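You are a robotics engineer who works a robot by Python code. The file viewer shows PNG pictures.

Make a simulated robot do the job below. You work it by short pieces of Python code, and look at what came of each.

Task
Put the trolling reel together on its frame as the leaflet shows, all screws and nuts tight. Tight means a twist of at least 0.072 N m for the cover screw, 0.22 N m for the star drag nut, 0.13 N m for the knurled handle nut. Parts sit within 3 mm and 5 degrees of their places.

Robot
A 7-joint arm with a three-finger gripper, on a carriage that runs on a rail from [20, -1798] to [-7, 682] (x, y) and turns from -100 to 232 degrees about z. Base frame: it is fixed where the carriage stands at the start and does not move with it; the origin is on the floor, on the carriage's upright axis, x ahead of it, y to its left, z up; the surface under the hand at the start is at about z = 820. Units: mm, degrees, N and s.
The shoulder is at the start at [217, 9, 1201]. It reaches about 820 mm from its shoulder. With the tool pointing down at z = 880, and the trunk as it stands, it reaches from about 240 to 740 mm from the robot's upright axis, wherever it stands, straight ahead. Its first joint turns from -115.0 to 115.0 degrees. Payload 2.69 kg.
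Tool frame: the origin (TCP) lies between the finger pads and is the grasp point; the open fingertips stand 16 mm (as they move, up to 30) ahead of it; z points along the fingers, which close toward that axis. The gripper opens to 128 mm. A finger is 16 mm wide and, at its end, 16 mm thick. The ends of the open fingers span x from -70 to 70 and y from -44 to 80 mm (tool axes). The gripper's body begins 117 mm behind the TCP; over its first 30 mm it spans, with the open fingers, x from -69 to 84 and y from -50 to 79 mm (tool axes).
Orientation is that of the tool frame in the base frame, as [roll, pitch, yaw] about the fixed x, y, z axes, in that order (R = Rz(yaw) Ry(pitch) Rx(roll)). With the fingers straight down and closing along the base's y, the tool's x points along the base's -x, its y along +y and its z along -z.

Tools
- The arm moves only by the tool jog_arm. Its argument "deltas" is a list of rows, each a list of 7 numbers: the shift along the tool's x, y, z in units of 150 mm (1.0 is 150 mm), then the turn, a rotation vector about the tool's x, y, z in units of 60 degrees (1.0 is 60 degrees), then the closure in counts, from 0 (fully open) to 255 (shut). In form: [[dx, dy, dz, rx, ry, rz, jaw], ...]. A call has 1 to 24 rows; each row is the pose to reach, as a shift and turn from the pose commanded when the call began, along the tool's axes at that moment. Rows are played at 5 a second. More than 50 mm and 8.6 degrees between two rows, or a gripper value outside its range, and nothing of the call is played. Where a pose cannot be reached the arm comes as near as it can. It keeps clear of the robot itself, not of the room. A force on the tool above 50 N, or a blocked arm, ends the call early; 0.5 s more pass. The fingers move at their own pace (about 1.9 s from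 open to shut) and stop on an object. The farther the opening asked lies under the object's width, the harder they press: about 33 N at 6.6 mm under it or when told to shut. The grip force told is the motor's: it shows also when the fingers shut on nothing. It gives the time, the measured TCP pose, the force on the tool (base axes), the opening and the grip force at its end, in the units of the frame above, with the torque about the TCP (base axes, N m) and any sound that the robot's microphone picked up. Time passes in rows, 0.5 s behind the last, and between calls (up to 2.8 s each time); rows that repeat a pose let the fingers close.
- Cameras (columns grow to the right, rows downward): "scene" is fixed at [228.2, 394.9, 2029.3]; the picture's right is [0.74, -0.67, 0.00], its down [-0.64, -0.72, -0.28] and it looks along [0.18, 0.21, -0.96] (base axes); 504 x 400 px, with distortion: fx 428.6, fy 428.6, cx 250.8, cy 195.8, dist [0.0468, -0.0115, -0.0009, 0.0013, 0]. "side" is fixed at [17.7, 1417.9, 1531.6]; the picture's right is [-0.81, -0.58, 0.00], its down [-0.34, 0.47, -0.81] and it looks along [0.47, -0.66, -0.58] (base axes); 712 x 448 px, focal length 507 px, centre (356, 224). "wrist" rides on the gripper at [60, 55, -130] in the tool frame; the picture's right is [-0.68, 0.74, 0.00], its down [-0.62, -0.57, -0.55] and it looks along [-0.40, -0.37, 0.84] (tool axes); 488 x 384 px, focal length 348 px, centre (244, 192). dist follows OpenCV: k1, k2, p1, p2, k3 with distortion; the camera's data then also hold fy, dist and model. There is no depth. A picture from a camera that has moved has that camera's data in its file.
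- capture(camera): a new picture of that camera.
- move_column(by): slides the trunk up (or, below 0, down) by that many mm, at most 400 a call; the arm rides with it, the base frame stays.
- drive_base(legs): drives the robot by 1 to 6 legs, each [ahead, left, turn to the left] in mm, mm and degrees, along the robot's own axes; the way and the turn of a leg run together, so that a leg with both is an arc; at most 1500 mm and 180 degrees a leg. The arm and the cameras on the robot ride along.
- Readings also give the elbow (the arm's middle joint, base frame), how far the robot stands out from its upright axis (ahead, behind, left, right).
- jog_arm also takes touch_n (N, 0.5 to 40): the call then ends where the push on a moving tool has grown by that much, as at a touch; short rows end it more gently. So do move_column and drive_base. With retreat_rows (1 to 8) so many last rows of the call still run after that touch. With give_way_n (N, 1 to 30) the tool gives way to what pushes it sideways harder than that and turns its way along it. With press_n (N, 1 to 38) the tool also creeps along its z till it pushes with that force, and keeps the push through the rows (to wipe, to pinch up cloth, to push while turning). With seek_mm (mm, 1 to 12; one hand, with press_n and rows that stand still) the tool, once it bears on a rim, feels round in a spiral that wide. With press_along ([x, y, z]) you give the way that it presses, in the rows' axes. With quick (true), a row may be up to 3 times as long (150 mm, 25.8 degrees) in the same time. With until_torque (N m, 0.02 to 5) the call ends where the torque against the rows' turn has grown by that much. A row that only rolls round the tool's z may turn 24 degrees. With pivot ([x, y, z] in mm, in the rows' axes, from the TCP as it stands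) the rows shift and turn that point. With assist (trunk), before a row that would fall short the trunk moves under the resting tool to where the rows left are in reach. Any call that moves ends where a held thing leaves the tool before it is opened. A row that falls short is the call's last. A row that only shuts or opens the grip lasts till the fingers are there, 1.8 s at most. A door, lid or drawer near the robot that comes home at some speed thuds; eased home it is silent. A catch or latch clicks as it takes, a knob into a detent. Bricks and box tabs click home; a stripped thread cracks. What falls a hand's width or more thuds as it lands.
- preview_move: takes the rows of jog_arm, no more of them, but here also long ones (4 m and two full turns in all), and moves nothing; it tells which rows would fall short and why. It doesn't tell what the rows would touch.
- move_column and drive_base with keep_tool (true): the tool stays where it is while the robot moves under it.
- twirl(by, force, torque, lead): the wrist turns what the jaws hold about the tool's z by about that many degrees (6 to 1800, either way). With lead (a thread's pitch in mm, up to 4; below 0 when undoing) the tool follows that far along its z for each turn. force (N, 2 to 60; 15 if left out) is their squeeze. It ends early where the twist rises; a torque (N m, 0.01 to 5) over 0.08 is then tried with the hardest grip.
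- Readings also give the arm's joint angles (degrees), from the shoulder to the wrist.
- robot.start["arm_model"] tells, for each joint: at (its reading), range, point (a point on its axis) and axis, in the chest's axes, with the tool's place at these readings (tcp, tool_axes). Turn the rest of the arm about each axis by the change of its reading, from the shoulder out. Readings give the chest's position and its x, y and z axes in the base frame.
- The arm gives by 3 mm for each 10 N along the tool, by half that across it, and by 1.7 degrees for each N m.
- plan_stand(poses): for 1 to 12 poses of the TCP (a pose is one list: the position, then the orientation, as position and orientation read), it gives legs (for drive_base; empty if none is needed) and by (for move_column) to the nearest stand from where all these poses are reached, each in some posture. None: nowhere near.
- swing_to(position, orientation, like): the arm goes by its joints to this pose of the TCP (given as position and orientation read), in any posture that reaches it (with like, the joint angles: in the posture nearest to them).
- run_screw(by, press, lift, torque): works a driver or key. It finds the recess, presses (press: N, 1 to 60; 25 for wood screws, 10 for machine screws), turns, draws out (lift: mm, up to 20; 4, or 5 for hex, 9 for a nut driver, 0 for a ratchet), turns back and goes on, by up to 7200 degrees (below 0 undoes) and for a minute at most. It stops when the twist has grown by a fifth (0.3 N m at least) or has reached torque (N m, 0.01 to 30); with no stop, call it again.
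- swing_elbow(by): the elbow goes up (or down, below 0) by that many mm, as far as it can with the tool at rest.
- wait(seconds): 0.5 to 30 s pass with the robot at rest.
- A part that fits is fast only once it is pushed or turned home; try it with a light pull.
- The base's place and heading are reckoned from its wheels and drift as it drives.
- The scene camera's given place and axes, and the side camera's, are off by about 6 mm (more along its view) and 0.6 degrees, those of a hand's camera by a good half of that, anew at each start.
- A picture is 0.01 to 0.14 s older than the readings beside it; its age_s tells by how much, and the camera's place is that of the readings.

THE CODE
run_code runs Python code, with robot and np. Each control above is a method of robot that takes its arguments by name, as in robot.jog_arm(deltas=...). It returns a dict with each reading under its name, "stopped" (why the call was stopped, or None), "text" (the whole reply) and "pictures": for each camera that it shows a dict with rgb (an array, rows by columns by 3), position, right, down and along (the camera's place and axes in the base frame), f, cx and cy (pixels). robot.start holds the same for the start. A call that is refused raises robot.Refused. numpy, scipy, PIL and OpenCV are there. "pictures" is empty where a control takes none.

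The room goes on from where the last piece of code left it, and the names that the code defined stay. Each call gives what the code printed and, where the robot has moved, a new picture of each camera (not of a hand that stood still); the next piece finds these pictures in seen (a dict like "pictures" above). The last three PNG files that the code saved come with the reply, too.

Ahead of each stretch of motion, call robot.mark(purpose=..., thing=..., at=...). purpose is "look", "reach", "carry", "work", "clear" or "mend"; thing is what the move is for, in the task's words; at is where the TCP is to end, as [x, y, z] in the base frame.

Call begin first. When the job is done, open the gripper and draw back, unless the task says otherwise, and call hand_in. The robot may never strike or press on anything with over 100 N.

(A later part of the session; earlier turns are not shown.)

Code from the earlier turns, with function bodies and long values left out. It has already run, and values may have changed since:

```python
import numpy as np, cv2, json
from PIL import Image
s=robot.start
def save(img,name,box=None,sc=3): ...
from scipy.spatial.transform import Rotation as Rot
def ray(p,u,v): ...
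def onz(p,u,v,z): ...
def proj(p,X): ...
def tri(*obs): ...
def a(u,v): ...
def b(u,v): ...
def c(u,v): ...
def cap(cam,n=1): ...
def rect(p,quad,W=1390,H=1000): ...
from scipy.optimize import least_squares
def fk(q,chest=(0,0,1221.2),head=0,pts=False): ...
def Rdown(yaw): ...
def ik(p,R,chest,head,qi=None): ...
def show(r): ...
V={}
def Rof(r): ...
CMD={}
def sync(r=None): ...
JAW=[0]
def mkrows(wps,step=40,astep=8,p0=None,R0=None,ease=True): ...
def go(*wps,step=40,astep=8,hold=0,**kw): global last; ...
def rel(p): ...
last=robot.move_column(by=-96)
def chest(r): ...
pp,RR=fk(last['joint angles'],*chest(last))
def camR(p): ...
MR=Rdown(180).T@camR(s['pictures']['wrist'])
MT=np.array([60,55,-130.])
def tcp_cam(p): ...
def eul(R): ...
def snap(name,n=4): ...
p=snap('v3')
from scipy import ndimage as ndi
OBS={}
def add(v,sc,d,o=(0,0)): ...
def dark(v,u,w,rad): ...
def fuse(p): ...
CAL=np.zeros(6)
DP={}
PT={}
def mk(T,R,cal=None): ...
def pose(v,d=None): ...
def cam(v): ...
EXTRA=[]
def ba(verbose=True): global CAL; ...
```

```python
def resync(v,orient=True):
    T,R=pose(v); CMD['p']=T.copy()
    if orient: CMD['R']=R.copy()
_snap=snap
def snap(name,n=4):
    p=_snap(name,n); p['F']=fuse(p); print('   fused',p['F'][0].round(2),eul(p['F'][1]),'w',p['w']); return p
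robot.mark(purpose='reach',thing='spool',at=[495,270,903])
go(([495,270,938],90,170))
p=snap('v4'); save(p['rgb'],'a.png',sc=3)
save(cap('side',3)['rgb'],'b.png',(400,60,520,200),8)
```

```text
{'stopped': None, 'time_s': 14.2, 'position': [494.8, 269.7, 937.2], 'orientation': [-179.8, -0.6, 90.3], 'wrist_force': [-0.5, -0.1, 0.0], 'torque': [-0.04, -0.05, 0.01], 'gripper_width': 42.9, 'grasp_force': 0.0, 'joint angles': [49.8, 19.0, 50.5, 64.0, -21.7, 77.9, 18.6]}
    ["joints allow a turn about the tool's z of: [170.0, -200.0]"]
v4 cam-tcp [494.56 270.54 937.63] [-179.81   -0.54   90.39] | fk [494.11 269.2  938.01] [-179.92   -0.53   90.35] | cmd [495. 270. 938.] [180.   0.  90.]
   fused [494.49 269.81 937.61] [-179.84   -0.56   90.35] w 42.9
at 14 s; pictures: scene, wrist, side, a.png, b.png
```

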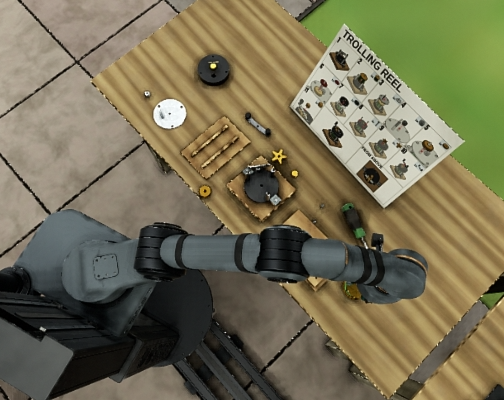

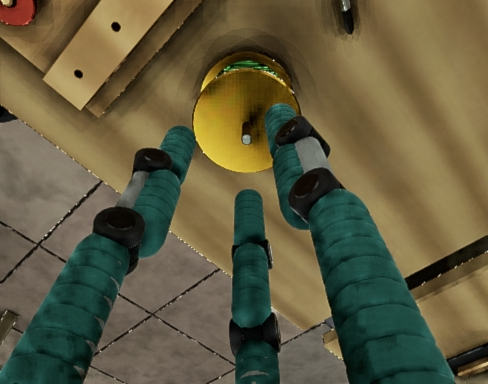

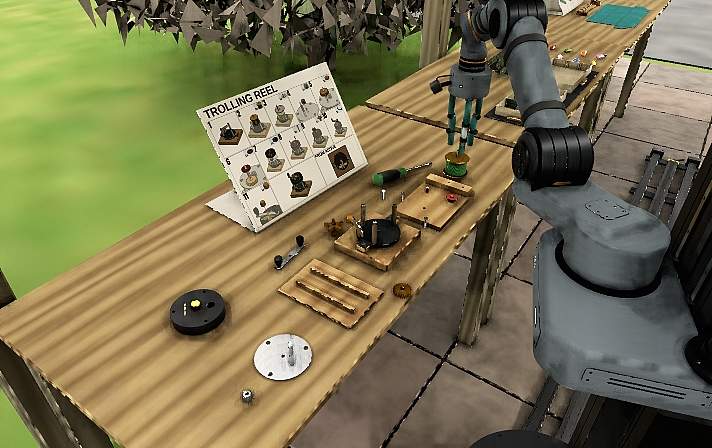

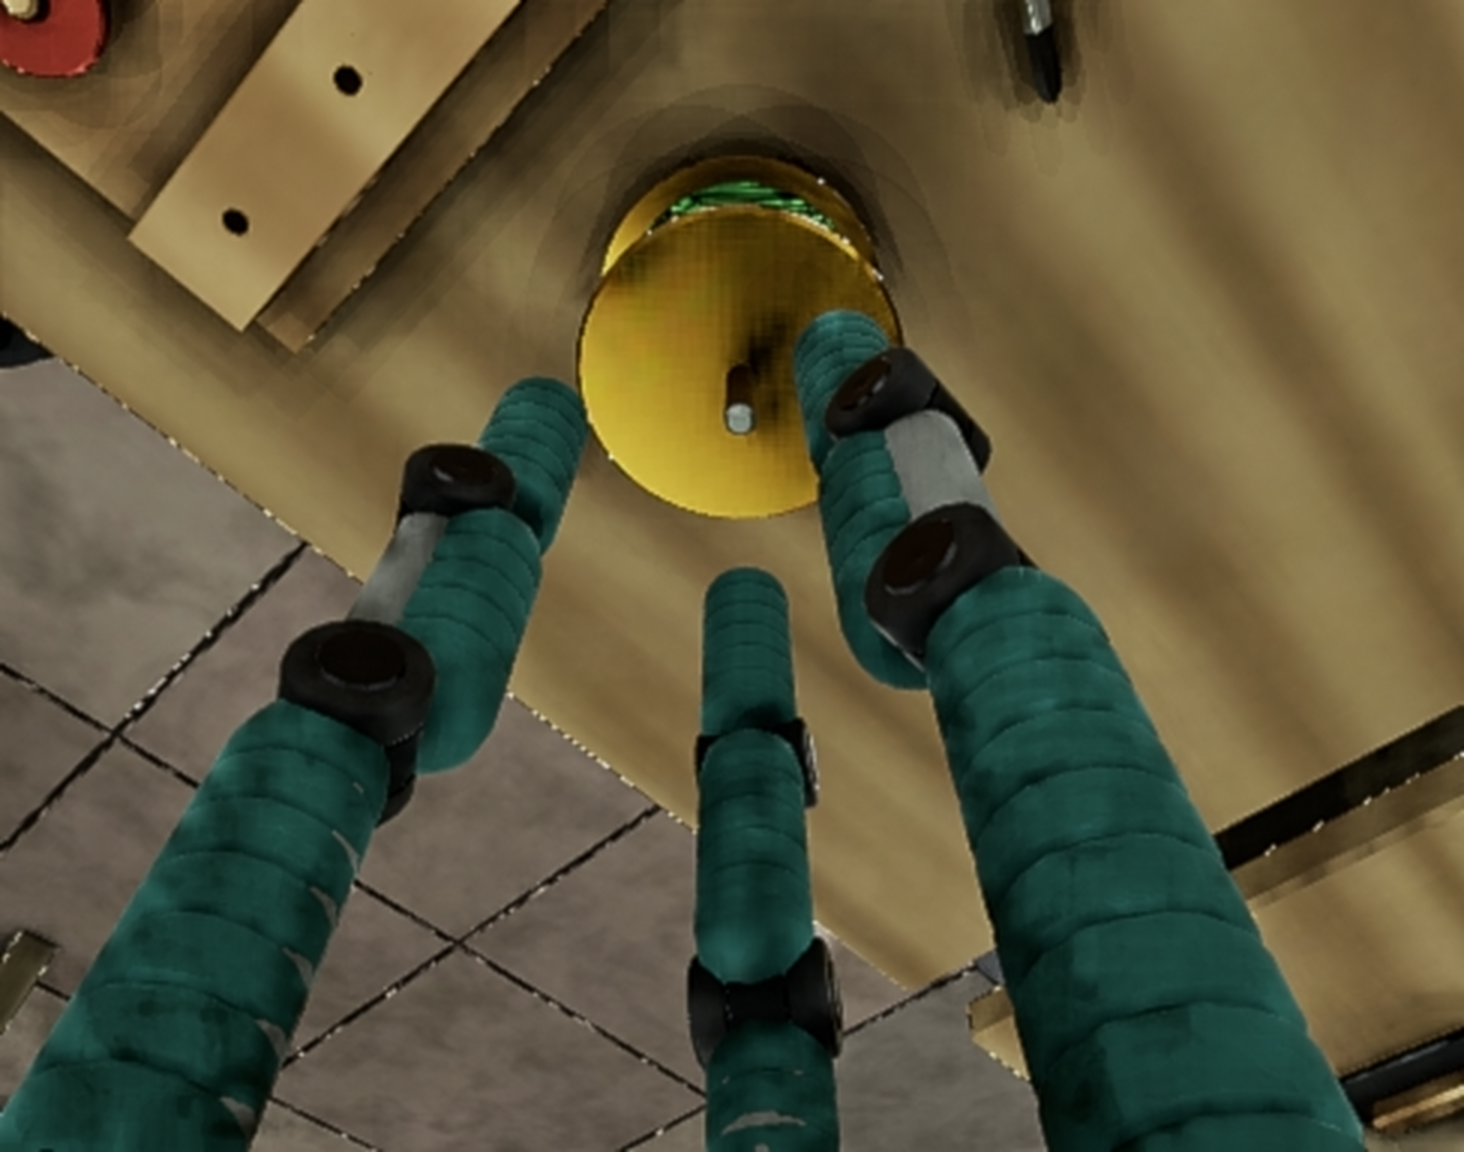

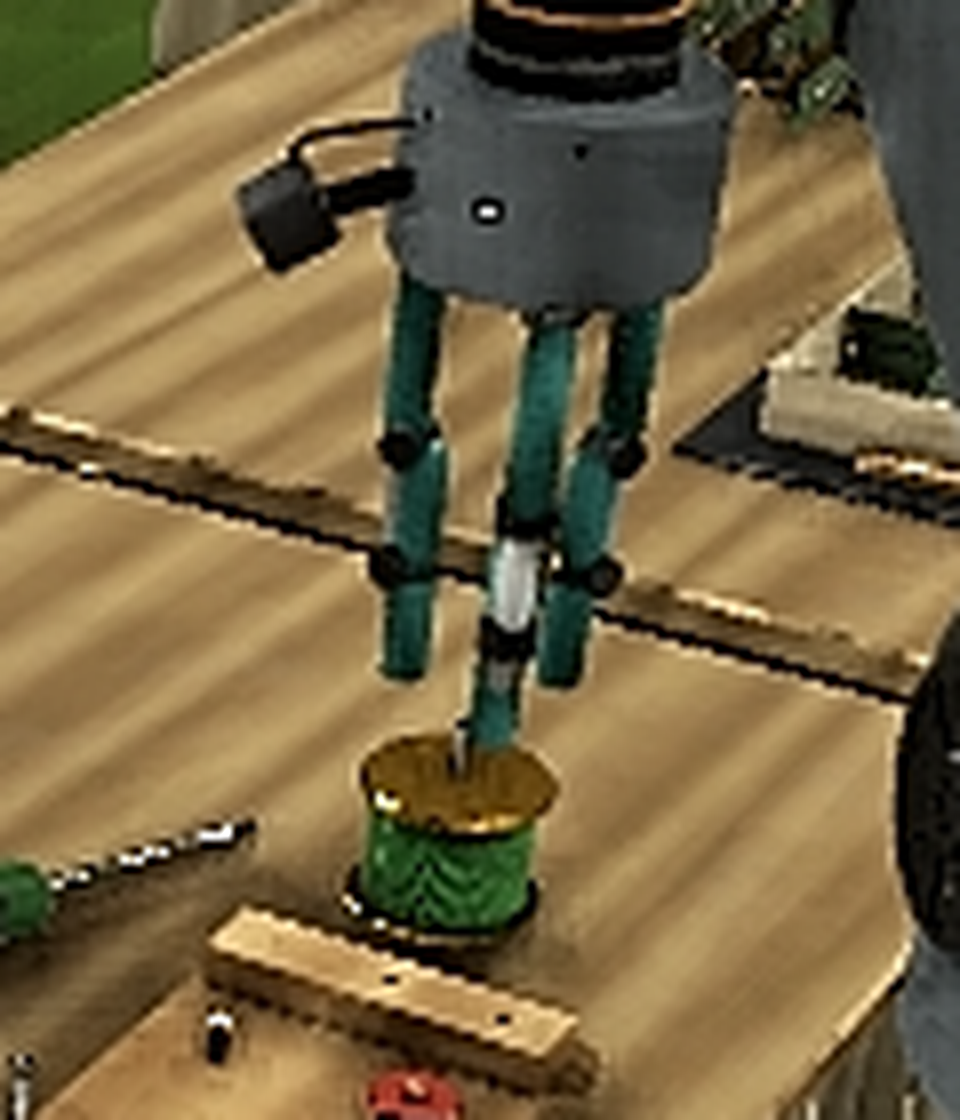

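```python
def tealedge(img,Z=4):
    im=cv2.resize(img.astype(np.float32),None,fx=Z,fy=Z,interpolation=cv2.INTER_CUBIC)
    t=im[...,1]-im[...,0]*1.0+0.5*(im[...,2]-im[...,0])
    m=((im[...,1]-im[...,0])>12)&((im[...,2]-im[...,0])>8)
    m=cv2.morphologyEx(m.astype(np.uint8),cv2.MORPH_OPEN,np.ones((5,5)))
    cs,_=cv2.findContours(m,cv2.RETR_EXTERNAL,cv2.CHAIN_APPROX_NONE)
    out=[]; ms=cv2.GaussianBlur(m.astype(np.float32),(0,0),5); gy,gx=np.gradient(ms)
    for c_ in cs:
        c_=c_[::4,0]
        if len(c_)<30: continue
        for x,y in c_:
            n=-np.array([gx[y,x],gy[y,x]]); nn=np.linalg.norm(n)
            if nn<1e-3: continue
            n/=nn; ts=np.arange(-3*Z,3*Z+1)*1.0
            pr=np.stack([ndi.map_coordinates(im[...,k],[y+n[1]*ts,x+n[0]*ts],order=1,mode='nearest') for k in range(3)],1)
            a_,b_=pr[2:5].mean(0),pr[-5:-2].mean(0); d=b_-a_
            if np.linalg.norm(d)<30 or b_[0]<60: continue
            fr=np.clip((pr-a_)@d/(d@d),0,1); t0=ts[-1]-fr.sum()+0.5
            out.append([(x+n[0]*t0+.5)/Z,(y+n[1]*t0+.5)/Z])
    return np.array(out)
FA=np.radians([90,210,330])
def fdist(cal,uv,i,rad,zt,rf,rc,tilt,taper=0):
    c_=mk(np.zeros(3),np.eye(3),cal); o=c_['position']
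    d=np.outer((uv[:,0]-244)/347.5,c_['right'])+np.outer((uv[:,1]-192)/347.5,c_['down'])+c_['along']; d/=np.linalg.norm(d,axis=1)[:,None]
    er=np.array([np.cos(FA[i]),np.sin(FA[i]),0]); ax=np.array([0,0,1])*np.cos(tilt)+er*np.sin(tilt); tip=er*rad+np.array([0,0,zt])
    t0=d@(tip-o); ts=t0[:,None]+np.linspace(-45,15,241)[None]
    X=o+d[:,None]*ts[...,None]-tip; h=X@ax; rr=np.linalg.norm(X-h[...,None]*ax,axis=2)
    qx=rr-(rf-rc)+taper*h; qy=h+rc
    sd=np.minimum(np.maximum(qx,qy),0)+np.hypot(np.maximum(qx,0),np.maximum(qy,0))-rc
    k=sd.argmin(1); return sd.min(1),h[np.arange(len(k)),k]
FD=[]
def fingerpts(v,zt):
    E=tealedge(V[v]['rgb']); out=[]
    for i in range(3):
        sd,h=fdist(CAL,E,i,V[v]['w']/2+8,zt,8,3,0); m=(np.abs(sd)<2.0)&(h>-20); out.append(E[m])
    return out
FP={'v0':fingerpts('v0',16),'v2':fingerpts('v2',16),'v3':fingerpts('v3',16),'v4':fingerpts('v4',29)}
for v,nm in (('v3','a.png'),('v4','b.png')):
    im=cv2.resize(V[v]['rgb'].astype(np.uint8),None,fx=3,fy=3,interpolation=cv2.INTER_CUBIC)
    for E in FP[v]:
        for u,w in E: cv2.circle(im,(int(u*3),int(w*3)),1,(255,0,0),-1)
    save(im,nm,sc=1)
def ff(x):
    cal=x[:6]; res=[cal/np.array([2.5,2.5,2.5,.35,.35,.35]),[(x[6]-16)/.5]]
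    for v in FP:
        op=V[v]['w']>100
        for i,E in enumerate(FP[v]):
            if len(E): res.append(fdist(cal,E,i,V[v]['w']/2+8+x[10],x[6] if op else x[7],x[8],x[9],x[11] if op else x[12],x[13])[0]/0.5)
    return np.concatenate(res)
r=least_squares(ff,np.r_[CAL,16,29,8,3,0,0,0,0],loss='soft_l1',x_scale=np.r_[np.ones(11),.01,.01,.01]); print(r.x.round(3)); print(np.sqrt(np.diag(np.linalg.inv(r.jac.T@r.jac))).round(2)); print(np.sqrt((r.fun[7:]**2).mean())*.5)
FX=r.x
```

```text
[-6.2800e-01  4.6760e+00 -4.5970e+00 -1.3600e-01  2.4000e-02 -4.0000e-03
  1.6089e+01  2.9987e+01  7.7380e+00  2.7700e+00  1.0800e-01 -2.1000e-02
 -1.9000e-02  4.0000e-03]
[0.53 0.69 1.37 0.17 0.22 0.08 0.51 0.58 0.09 1.44 0.22 0.01 0.01 0.01]
0.18589670854768203
at 14 s; pictures: a.png, b.png
```

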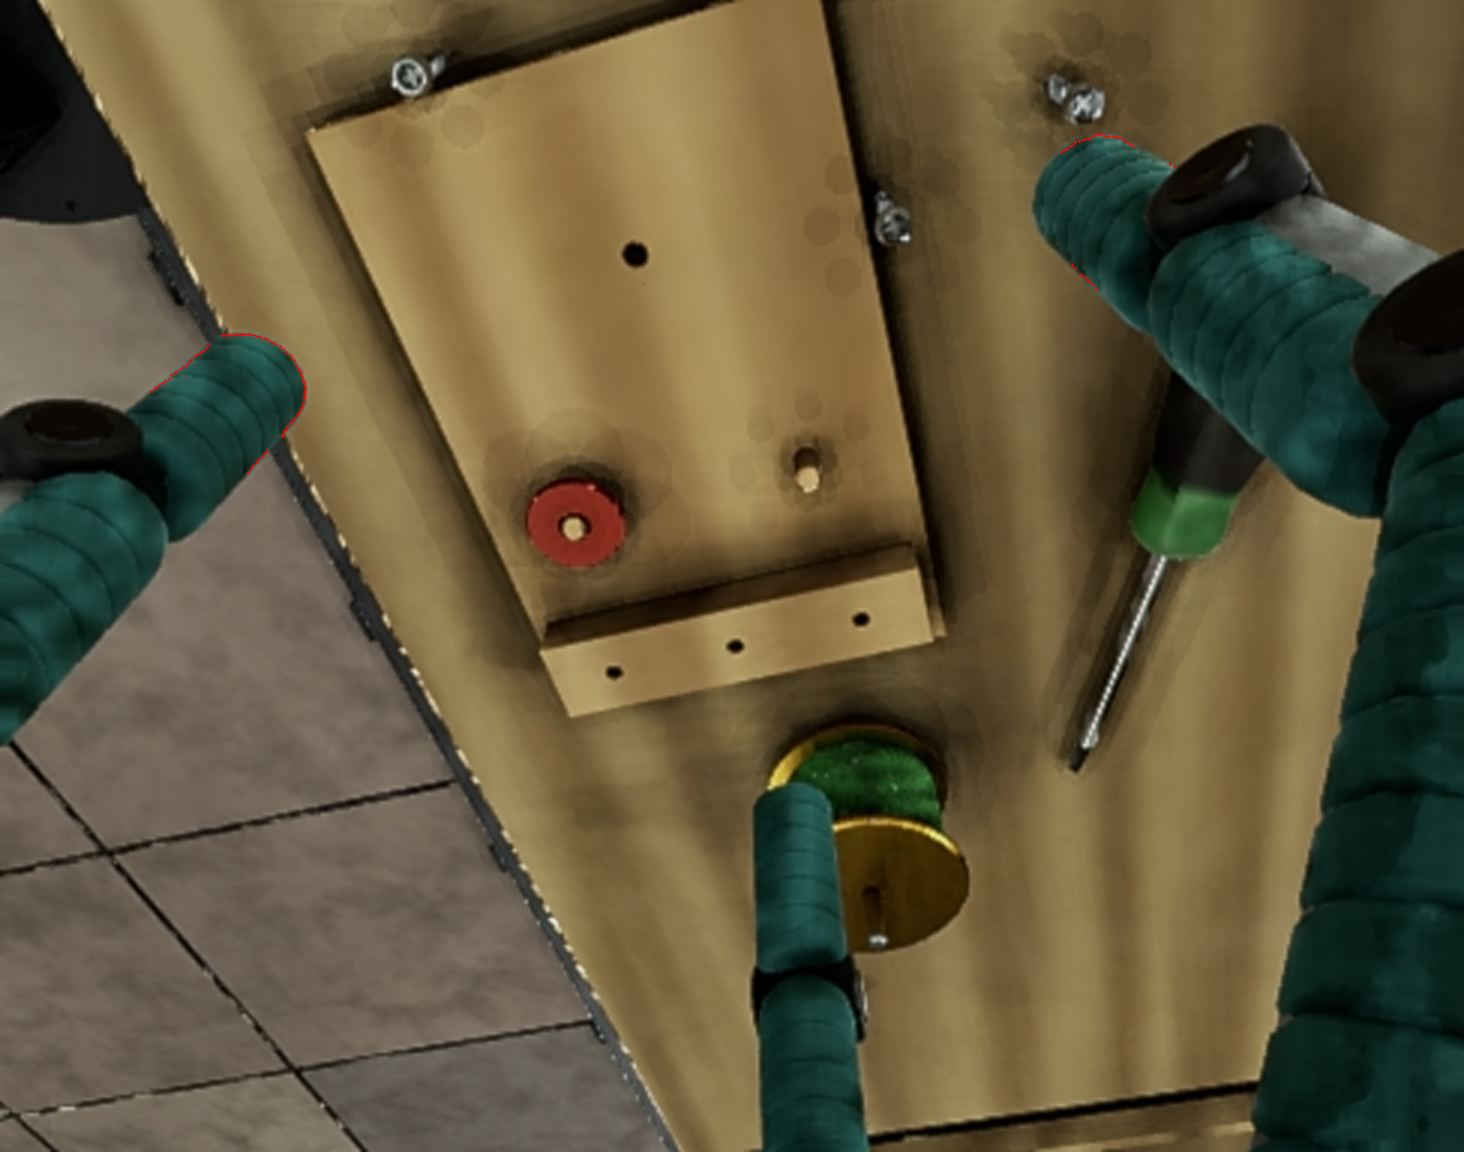

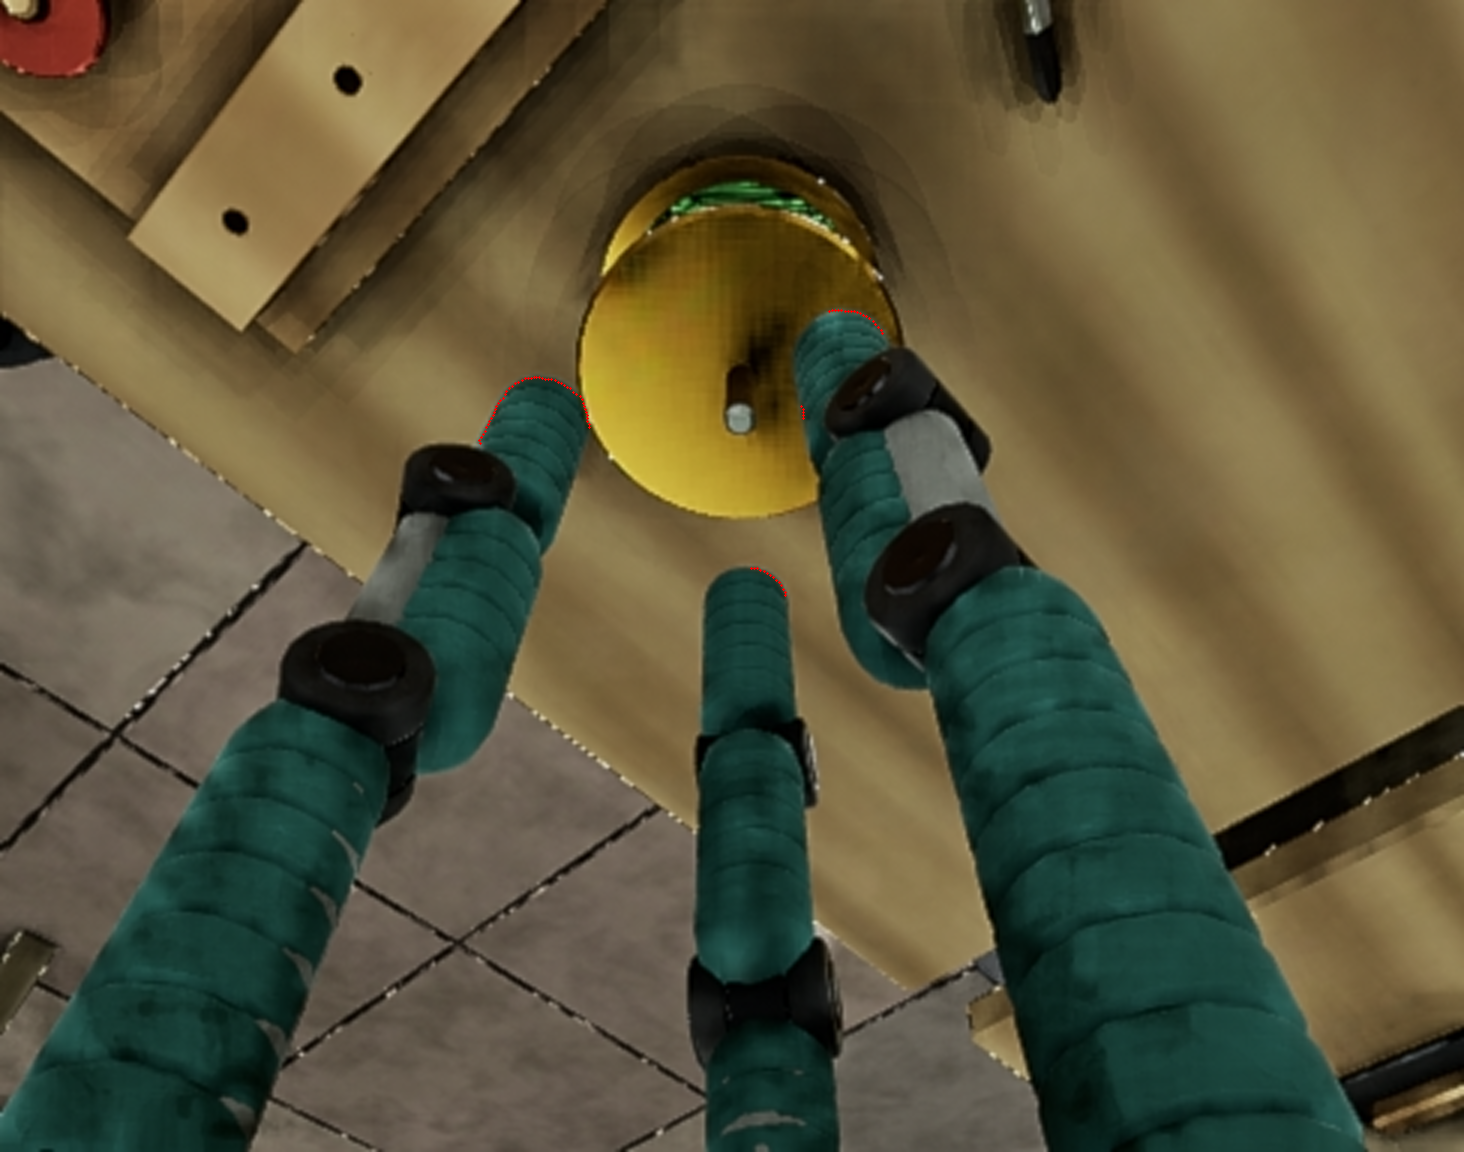

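```python
def fingerpts(v,zt,cal,tol=1.2,tilt=0):
    E=tealedge(V[v]['rgb']); out=[]
    for i in range(3):
        sd,h=fdist(cal,E,i,V[v]['w']/2+8,zt,7.8,3,tilt); m=(np.abs(sd)<tol)&(h>-22); out.append(E[m])
    return out
for it in range(2):
    FP={v:fingerpts(v,FX[6] if V[v]['w']>100 else FX[7],FX[:6],1.5 if it==0 else 1.0,FX[11]) for v in ('v0','v2','v3','v4')}
    r=least_squares(ff,FX,loss='soft_l1',x_scale=np.r_[np.ones(11),.01,.01,.01]); FX=r.x
    np.set_printoptions(suppress=True,linewidth=160)
    print(FX.round(3)); cov=np.linalg.inv(r.jac.T@r.jac); print(np.sqrt(np.diag(cov)).round(2)); print(np.sqrt((r.fun[7:]**2).mean())*.5,[[len(e) for e in FP[v]] for v in FP])
info=np.linalg.inv(cov[:6,:6])-np.diag(1/np.array([2.5,2.5,2.5,.35,.35,.35])**2)
w_,U_=np.linalg.eigh(info); Lf=(U_*np.sqrt(np.clip(w_,0,None))).T*0.6; CF=FX[:6].copy()
EXTRA[:]=[lambda cal: Lf@(cal-CF)]
add('v4',3,{'h1':(235,221),'h2':(347,79),'tip':(1052,101),'spt':(739,418),'spb':(739,376),'bar1':(128,239),'bar2':(241,332)})
add('v3',3,{'spt':(878,941),'bar1':(540,652),'bar2':(570,716)})
add('v2',3,{'bar1':(309,880),'bar2':(308,925)})
del OBS[('v2','bar1')]; del OBS[('v2','bar2')]
for k in ('h1','h2'):
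    o=OBS[('v4',k)]; OBS[('v4',k)]=[*dark('v4',o[0],o[1],8),0.3]
ba()
```

```text
[-0.807  4.99  -4.166 -0.174 -0.067 -0.035 16.087 30.082  7.761  2.416  0.052 -0.023 -0.023  0.002]
[0.37 0.56 1.07 0.14 0.17 0.06 0.51 0.55 0.05 0.97 0.17 0.01 0.01 0.  ]
0.14826402622545382 [[82, 83, 76], [55, 61, 72], [83, 65, 81], [44, 77, 71]]
[-0.789  4.962 -4.175 -0.171 -0.056 -0.029 16.087 30.098  7.763  2.434  0.054 -0.023 -0.022  0.002]
[0.36 0.55 1.09 0.14 0.16 0.06 0.51 0.55 0.05 0.97 0.17 0.01 0.01 0.  ]
0.1325680513449887 [[82, 84, 75], [55, 60, 73], [84, 67, 82], [44, 78, 71]]
CAL [-1.01  4.83 -3.49 -0.13 -0.07 -0.03] sd [0.45 0.35 1.37 0.11 0.09 0.05]
v0 [-0.2  -0.24  0.11 -0.02  0.03  0.03] rms 0.42 []
v1 [ 0.22  0.41 -0.03  0.02 -0.03 -0.  ] rms 0.34 []
v2 [-0.4  -0.1  -0.08 -0.    0.03 -0.08] rms 0.44 [('spb', [2.0, 0.2])]
v3 [ 0.7  -0.19 -0.13 -0.01 -0.03  0.02] rms 0.21 []
v4 [-0.19  0.15  0.13  0.01  0.01  0.  ] rms 0.09 []
fhole [502.7 647.2 851.6] [0.4 1.2 3. ]
p3 [487.9 687.7 907.6] [0.4 1.2 3.4]
p1 [545.3 648.2 906. ] [0.8 1.8 3.5]
star [602.5 682.  850.4] [0.8 0.9 2.5]
sA [444.9 533.5 848.3] [0.6 0.7 1.8]
sC [545.4 472.9 848.5] [0.5 1.  1.9]
sB [592.1 489.9 848.7] [0.6 0.9 1.8]
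tip [579.  255.3 823.9] [0.6 0.9 1.9]
cl+ [502.1 709.  856.6] [0.5 1.  4. ]
cl- [503.7 590.9 864.7] [ 0.8  5.9 10.2]
hang [643.4 438.1 854.9] [2.3 5.1 4.8]
bk1 [409.5 527.2 831.9] [0.7 0.7 1.9]
bk2 [538.7 526.1 826.5] [1.  4.6 6.2]
ba2 [573.7 571.9 832.5] [1.4 3.4 5.5]
ba1 [437.  573.6 839.6] [1.2 3.9 6.1]
hh [630.7 802.7 826.5] [2.5 0.7 7.4]
LBL [754.7 784.1 815.7] [ 6.6  1.3 10.2]
LBR [722.8 369.  826.3] [ 6.  10.6  8.3]
bhole [479.6 478.2 831.9] [0.4 0.6 1.6]
wpeg [440.9 410.7 846.6] [0.8 1.6 2.4]
peg [510.4 407.  842.5] [0.6 1.7 2.6]
h1 [436.5 357.6 847.7] [0.5 0.5 1.4]
h2 [476.3 358.1 847.4] [0.4 0.5 1.4]
h3 [516.  358.9 847.7] [0.5 1.2 1.8]
spb [499.6 269.  875. ] [0.6 0.8 1.7]
spt [499.8 269.  894.9] [0.6 0.9 1.8]
bar1 [416.1 371.1 847.4] [0.8 0.6 1.7]
bar2 [416.1 343.3 846.7] [0.8 0.6 1.8]
at 14 s; pictures: none, as the robot has not moved
```

```python
def cnt(w): return float(np.clip((128.1-w)/128.1*255.6,0,255))
def draw(v,things,name,box=None,sc=3):
    c_=cam(v) if isinstance(v,str) else v
    box=box or (0,0,c_['rgb'].shape[1],c_['rgb'].shape[0])
    im=np.array(Image.fromarray(np.clip(c_['rgb'],0,255).astype(np.uint8)).crop(box).resize((int((box[2]-box[0])*sc),int((box[3]-box[1])*sc)),Image.LANCZOS))
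    for t in things:
        for u,w in np.atleast_2d(proj(c_,t)):
            cv2.circle(im,(int(round((u-box[0])*sc-.5)),int(round((w-box[1])*sc-.5))),1,(255,0,255),-1)
    Image.fromarray(im).save(name)
def circ(c_,r,n=48,R=np.eye(3)):
    t=np.linspace(0,2*np.pi,n,endpoint=False); return np.array(c_)+np.stack([r*np.cos(t),r*np.sin(t),0*t],1)@R.T
resync('v4')
go(([499.7,269,925],90,200),([499.7,269,906],90,212),step=15)
p=snap('v5')
draw('v5',[circ([499.7,269,875],30),circ([499.7,269,895],2.5,12)],'a.png',(130,40,370,300),5)
```

```text
{'stopped': None, 'time_s': 15.9, 'position': [498.9, 268.4, 904.9], 'orientation': [179.7, 0.4, 89.7], 'wrist_force': [-0.7, -0.3, 0.4], 'torque': [0.0, 0.01, 0.01], 'gripper_width': 21.0, 'grasp_force': 0.0, 'joint angles': [47.9, 20.9, 53.4, 66.0, -19.6, 70.7, 21.8]}
    ["joints allow a turn about the tool's z of: [160.0, -200.0]"]
v5 cam-tcp [499.53 267.35 906.14] [179.84   0.47  89.77] | fk [499.1  268.08 906.24] [179.73   0.39  89.79] | cmd [499.7 269.  906. ] [180.   0.  90.]
   fused [499.17 267.94 905.76] [179.76   0.42  89.75] w 21.0
at 16 s; pictures: scene, wrist, side, a.png
```

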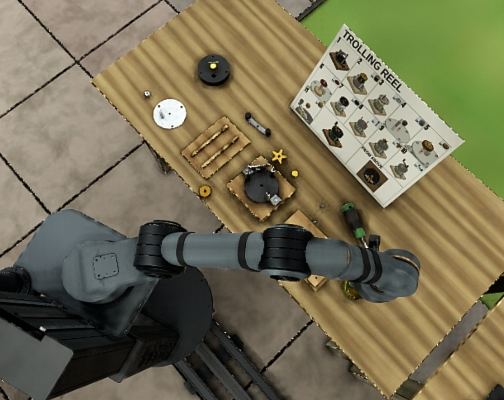

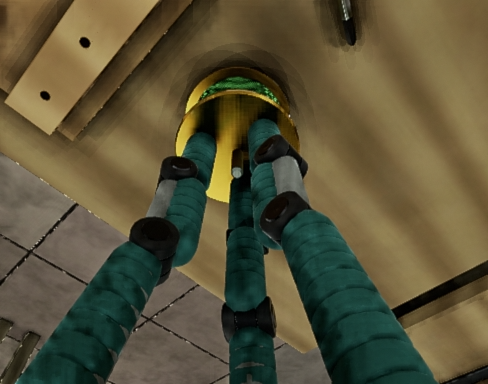

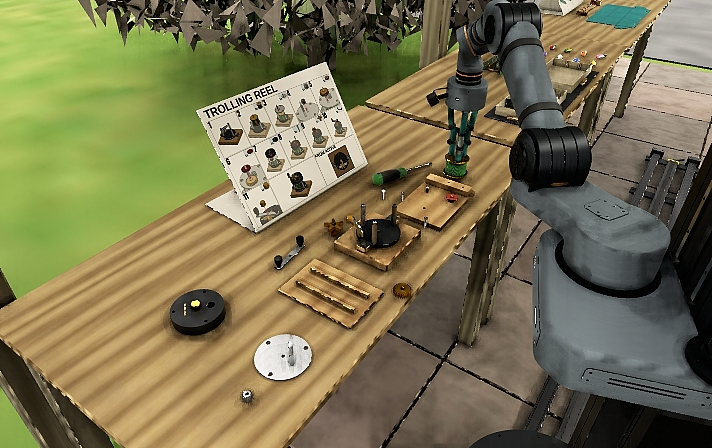

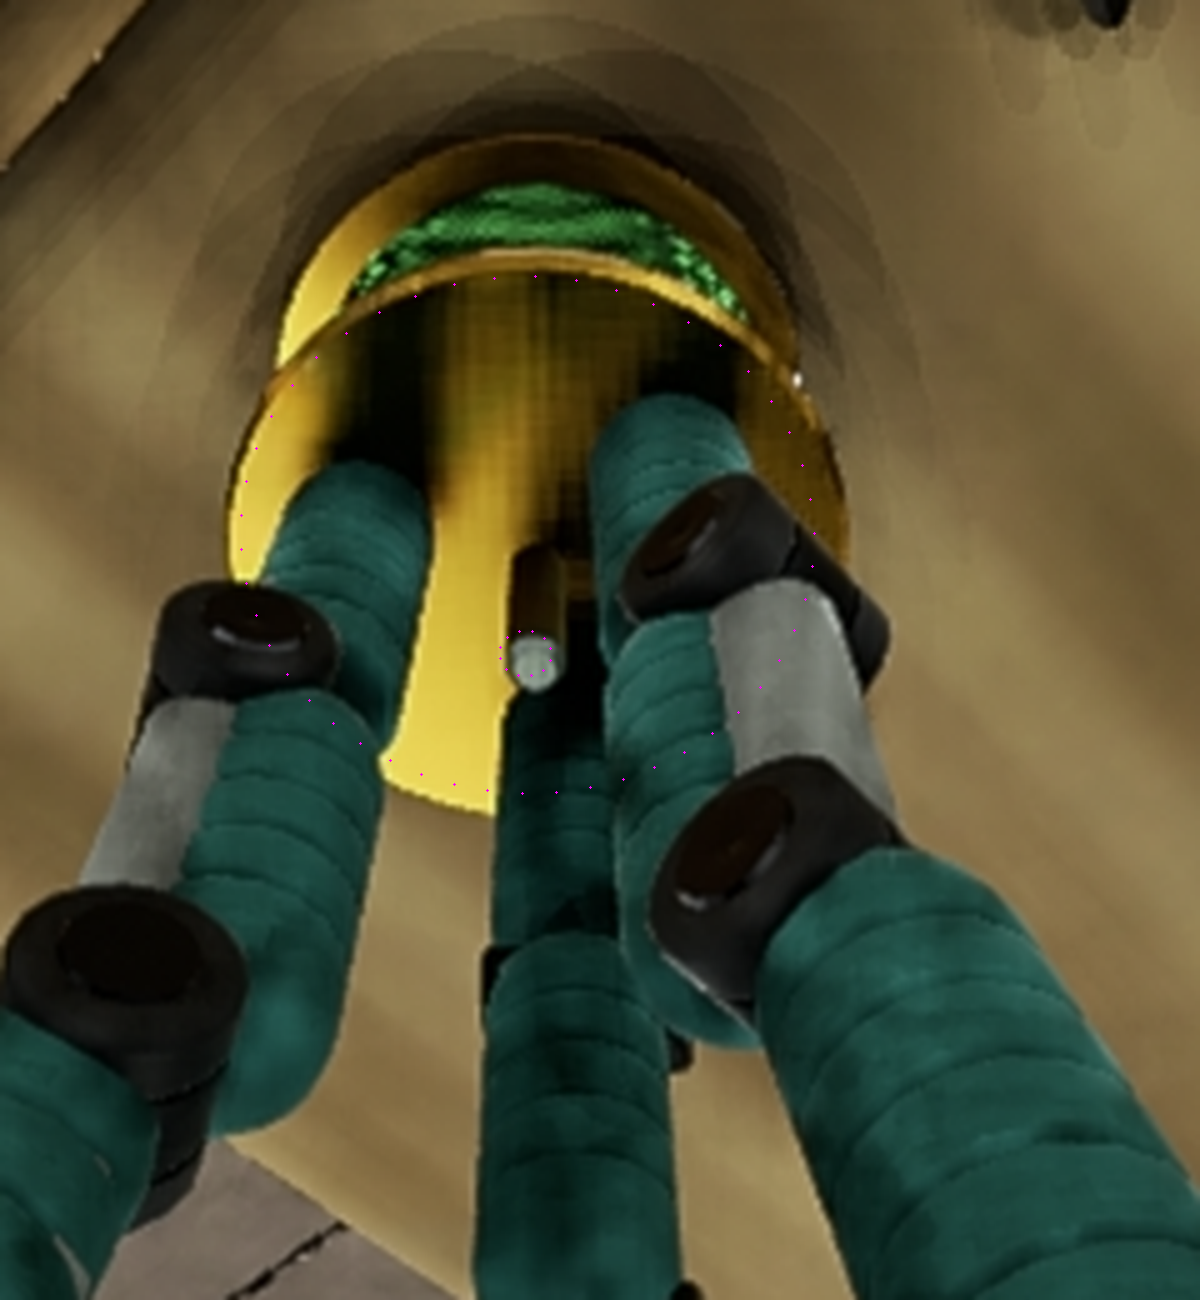

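```python
add('v5',5,{'spt':(533,664)},(130,40))
for k,(u,w) in {'h1':(45,96),'h2':(85,42.5)}.items(): OBS[('v5',k)]=[*dark('v5',u,w,9),0.3]
ba(False); print(PT['spt'],PT['spb'],pose('v5')[0],PT['fhole'])
def resync(v,g=0.4,gp=1.0):
    T,R=pose(v); CMD['p']=CMD['p']+gp*(T-CMD['p'])
    CMD['R']=CMD['R']@Rot.from_rotvec(g*Rot.from_matrix(CMD['R'].T@R).as_rotvec()).as_matrix()
def grip(j,n=2,**kw):
    global last
    r=robot.jog_arm(deltas=[[0,0,0,0,0,0,float(j)]]*n,**kw); last=r; JAW[0]=j; show(r); return r
resync('v5')
go(([PT['spt'][0],PT['spt'][1],906],90,225))
grip(255,2)
p=snap('v6')
draw('v6',[circ([*PT['spt'][:2],875],32)],'a.png',(130,40,370,300),5)
```

```text
CAL [-0.92  4.86 -3.51 -0.15 -0.06 -0.02] sd [0.44 0.32 1.37 0.11 0.09 0.05]
[499.67063894 268.4132304  894.96967228] [499.59463583 268.54899504 874.8504839 ] [499.19355327 268.45149564 905.72056268] [502.73892549 647.1946887  851.61070321]
{'stopped': None, 'time_s': 16.3, 'position': [498.9, 268.4, 904.8], 'orientation': [179.7, 0.4, 89.7], 'wrist_force': [0.8, -0.1, 0.0], 'torque': [0.01, 0.0, 0.0], 'gripper_width': 15.5, 'grasp_force': 0.6, 'joint angles': [47.9, 20.9, 53.4, 66.0, -19.6, 70.7, 21.8]}
    ["joints allow a turn about the tool's z of: [160.0, -200.0]"]
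{'stopped': None, 'time_s': 17.2, 'position': [499.4, 268.1, 904.7], 'orientation': [179.8, 0.4, 89.7], 'wrist_force': [0.4, 0.3, -0.9], 'torque': [0.01, -0.01, 0.02], 'gripper_width': 5.4, 'grasp_force': 31.5, 'joint angles': [48.0, 20.8, 53.5, 65.8, -19.7, 70.8, 21.9]}
    ['mean force: [-0.02, -0.04, 0.22]', "joints allow a turn about the tool's z of: [160.0, -200.0]"]
v6 cam-tcp [499.98 267.15 906.06] [179.85   0.48  89.76] | fk [499.08 267.29 906.28] [179.76   0.44  89.68] | cmd [499.67 268.41 906.  ] [180.   0.  90.]
   fused [499.49 267.51 905.68] [179.81   0.44  89.72] w 5.4
at 17 s; pictures: scene, wrist, side, a.png
```

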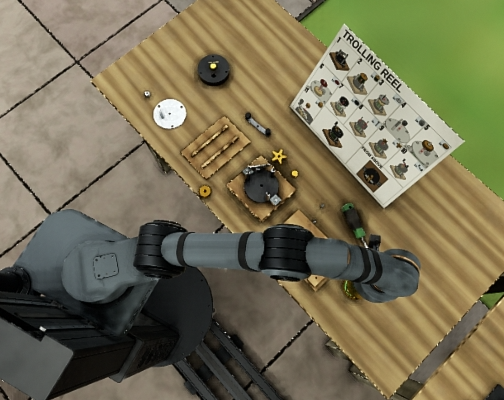

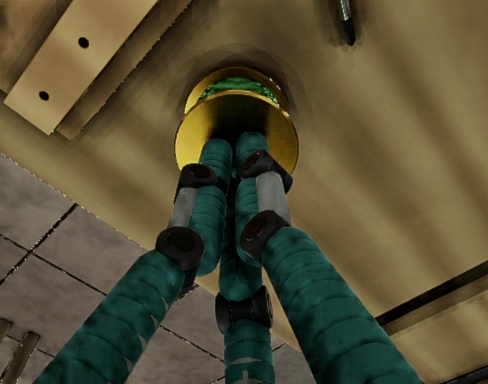

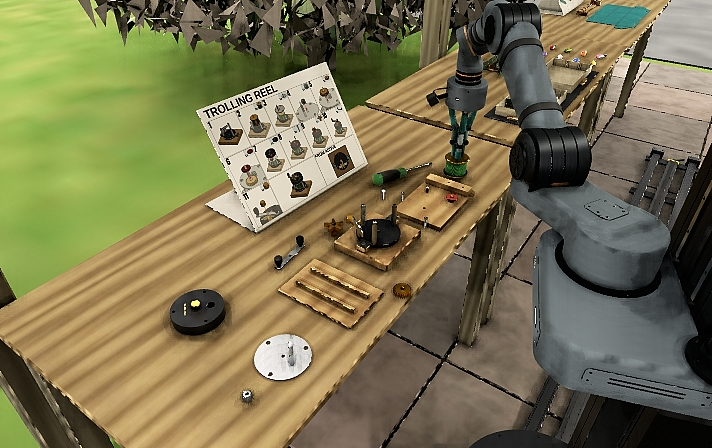

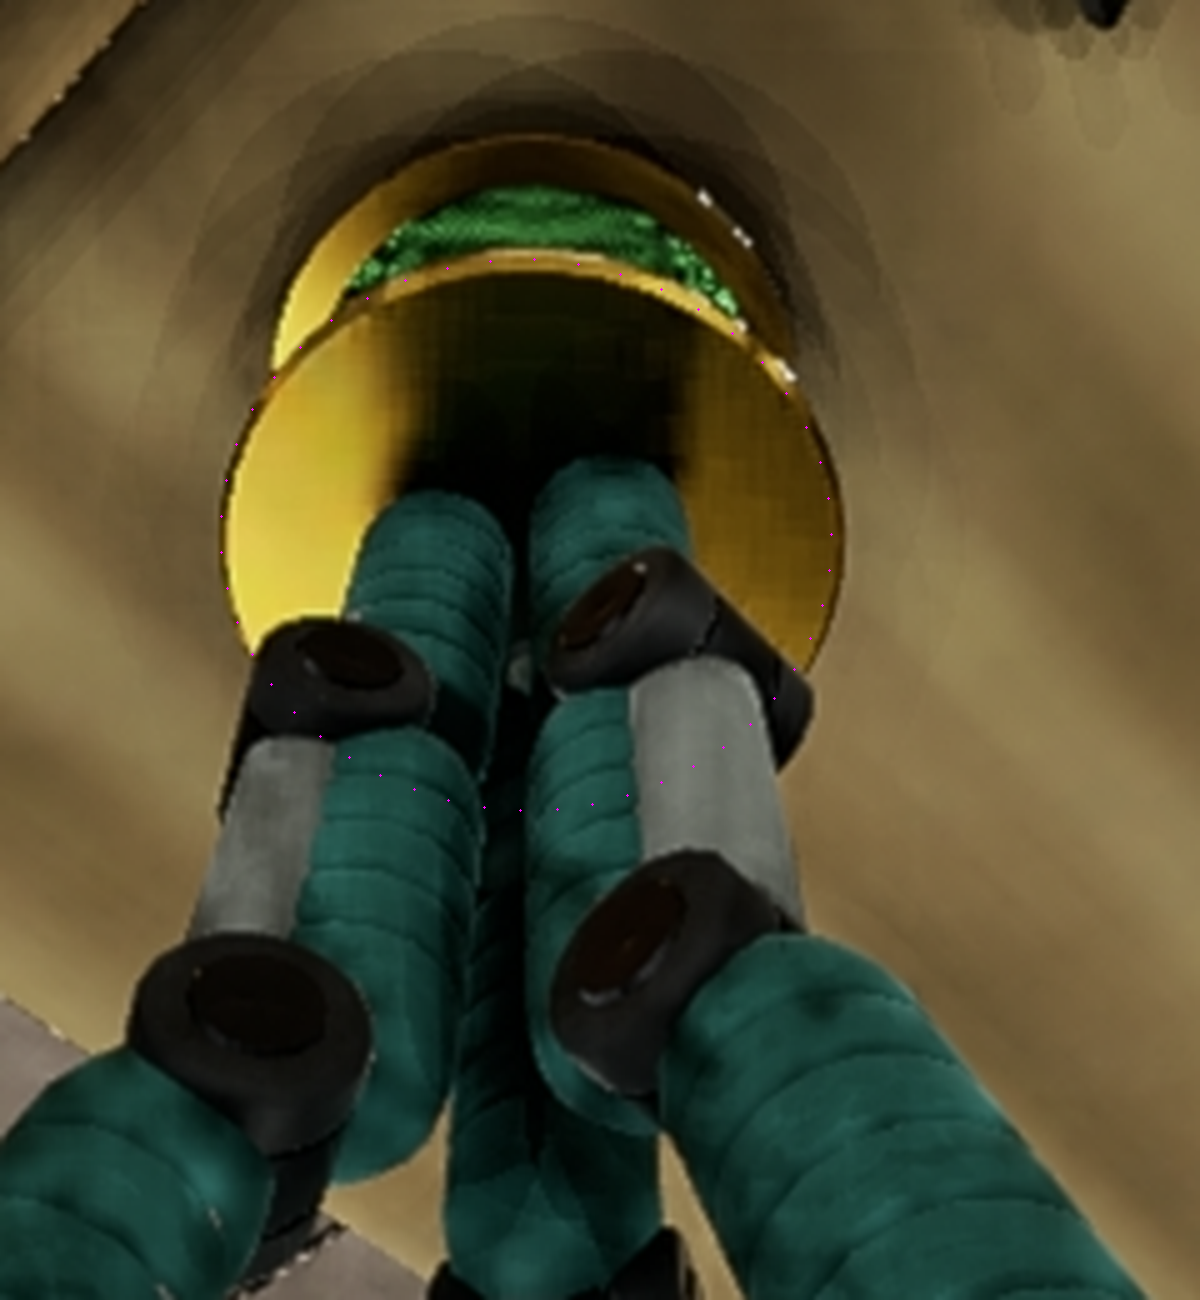

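```python
robot.mark(purpose='carry',thing='spool',at=[502.7,647.2,928])
go(([499.7,270,950],95),([500,330,1000],120),([500,598,1012],205))
p=snap('v7')
draw('v7',[PT[k] for k in ('fhole','p1','p3','star','sB','sC','hh')],'a.png')
```

```text
{'stopped': None, 'time_s': 20.9, 'position': [503.0, 598.1, 1009.8], 'orientation': [-179.7, -0.1, -155.1], 'wrist_force': [0.0, -0.1, -1.7], 'torque': [0.0, -0.02, -0.01], 'gripper_width': 5.4, 'grasp_force': 32.3, 'joint angles': [32.9, -1.0, 12.9, 113.3, -17.4, 62.8, -53.7]}
    ["joints allow a turn about the tool's z of: [240.0, -130.0]"]
v7 cam-tcp [ 502.85  597.7  1010.03] [-179.64   -0.01 -154.98] | fk [ 503.    598.3  1009.85] [-179.63   -0.07 -155.04] | cmd [ 500.  598. 1012.] [-180.    0. -155.]
   fused [ 502.95  598.03 1009.89] [-179.66   -0.06 -155.04] w 5.4
at 21 s; pictures: scene, wrist, side, a.png
```

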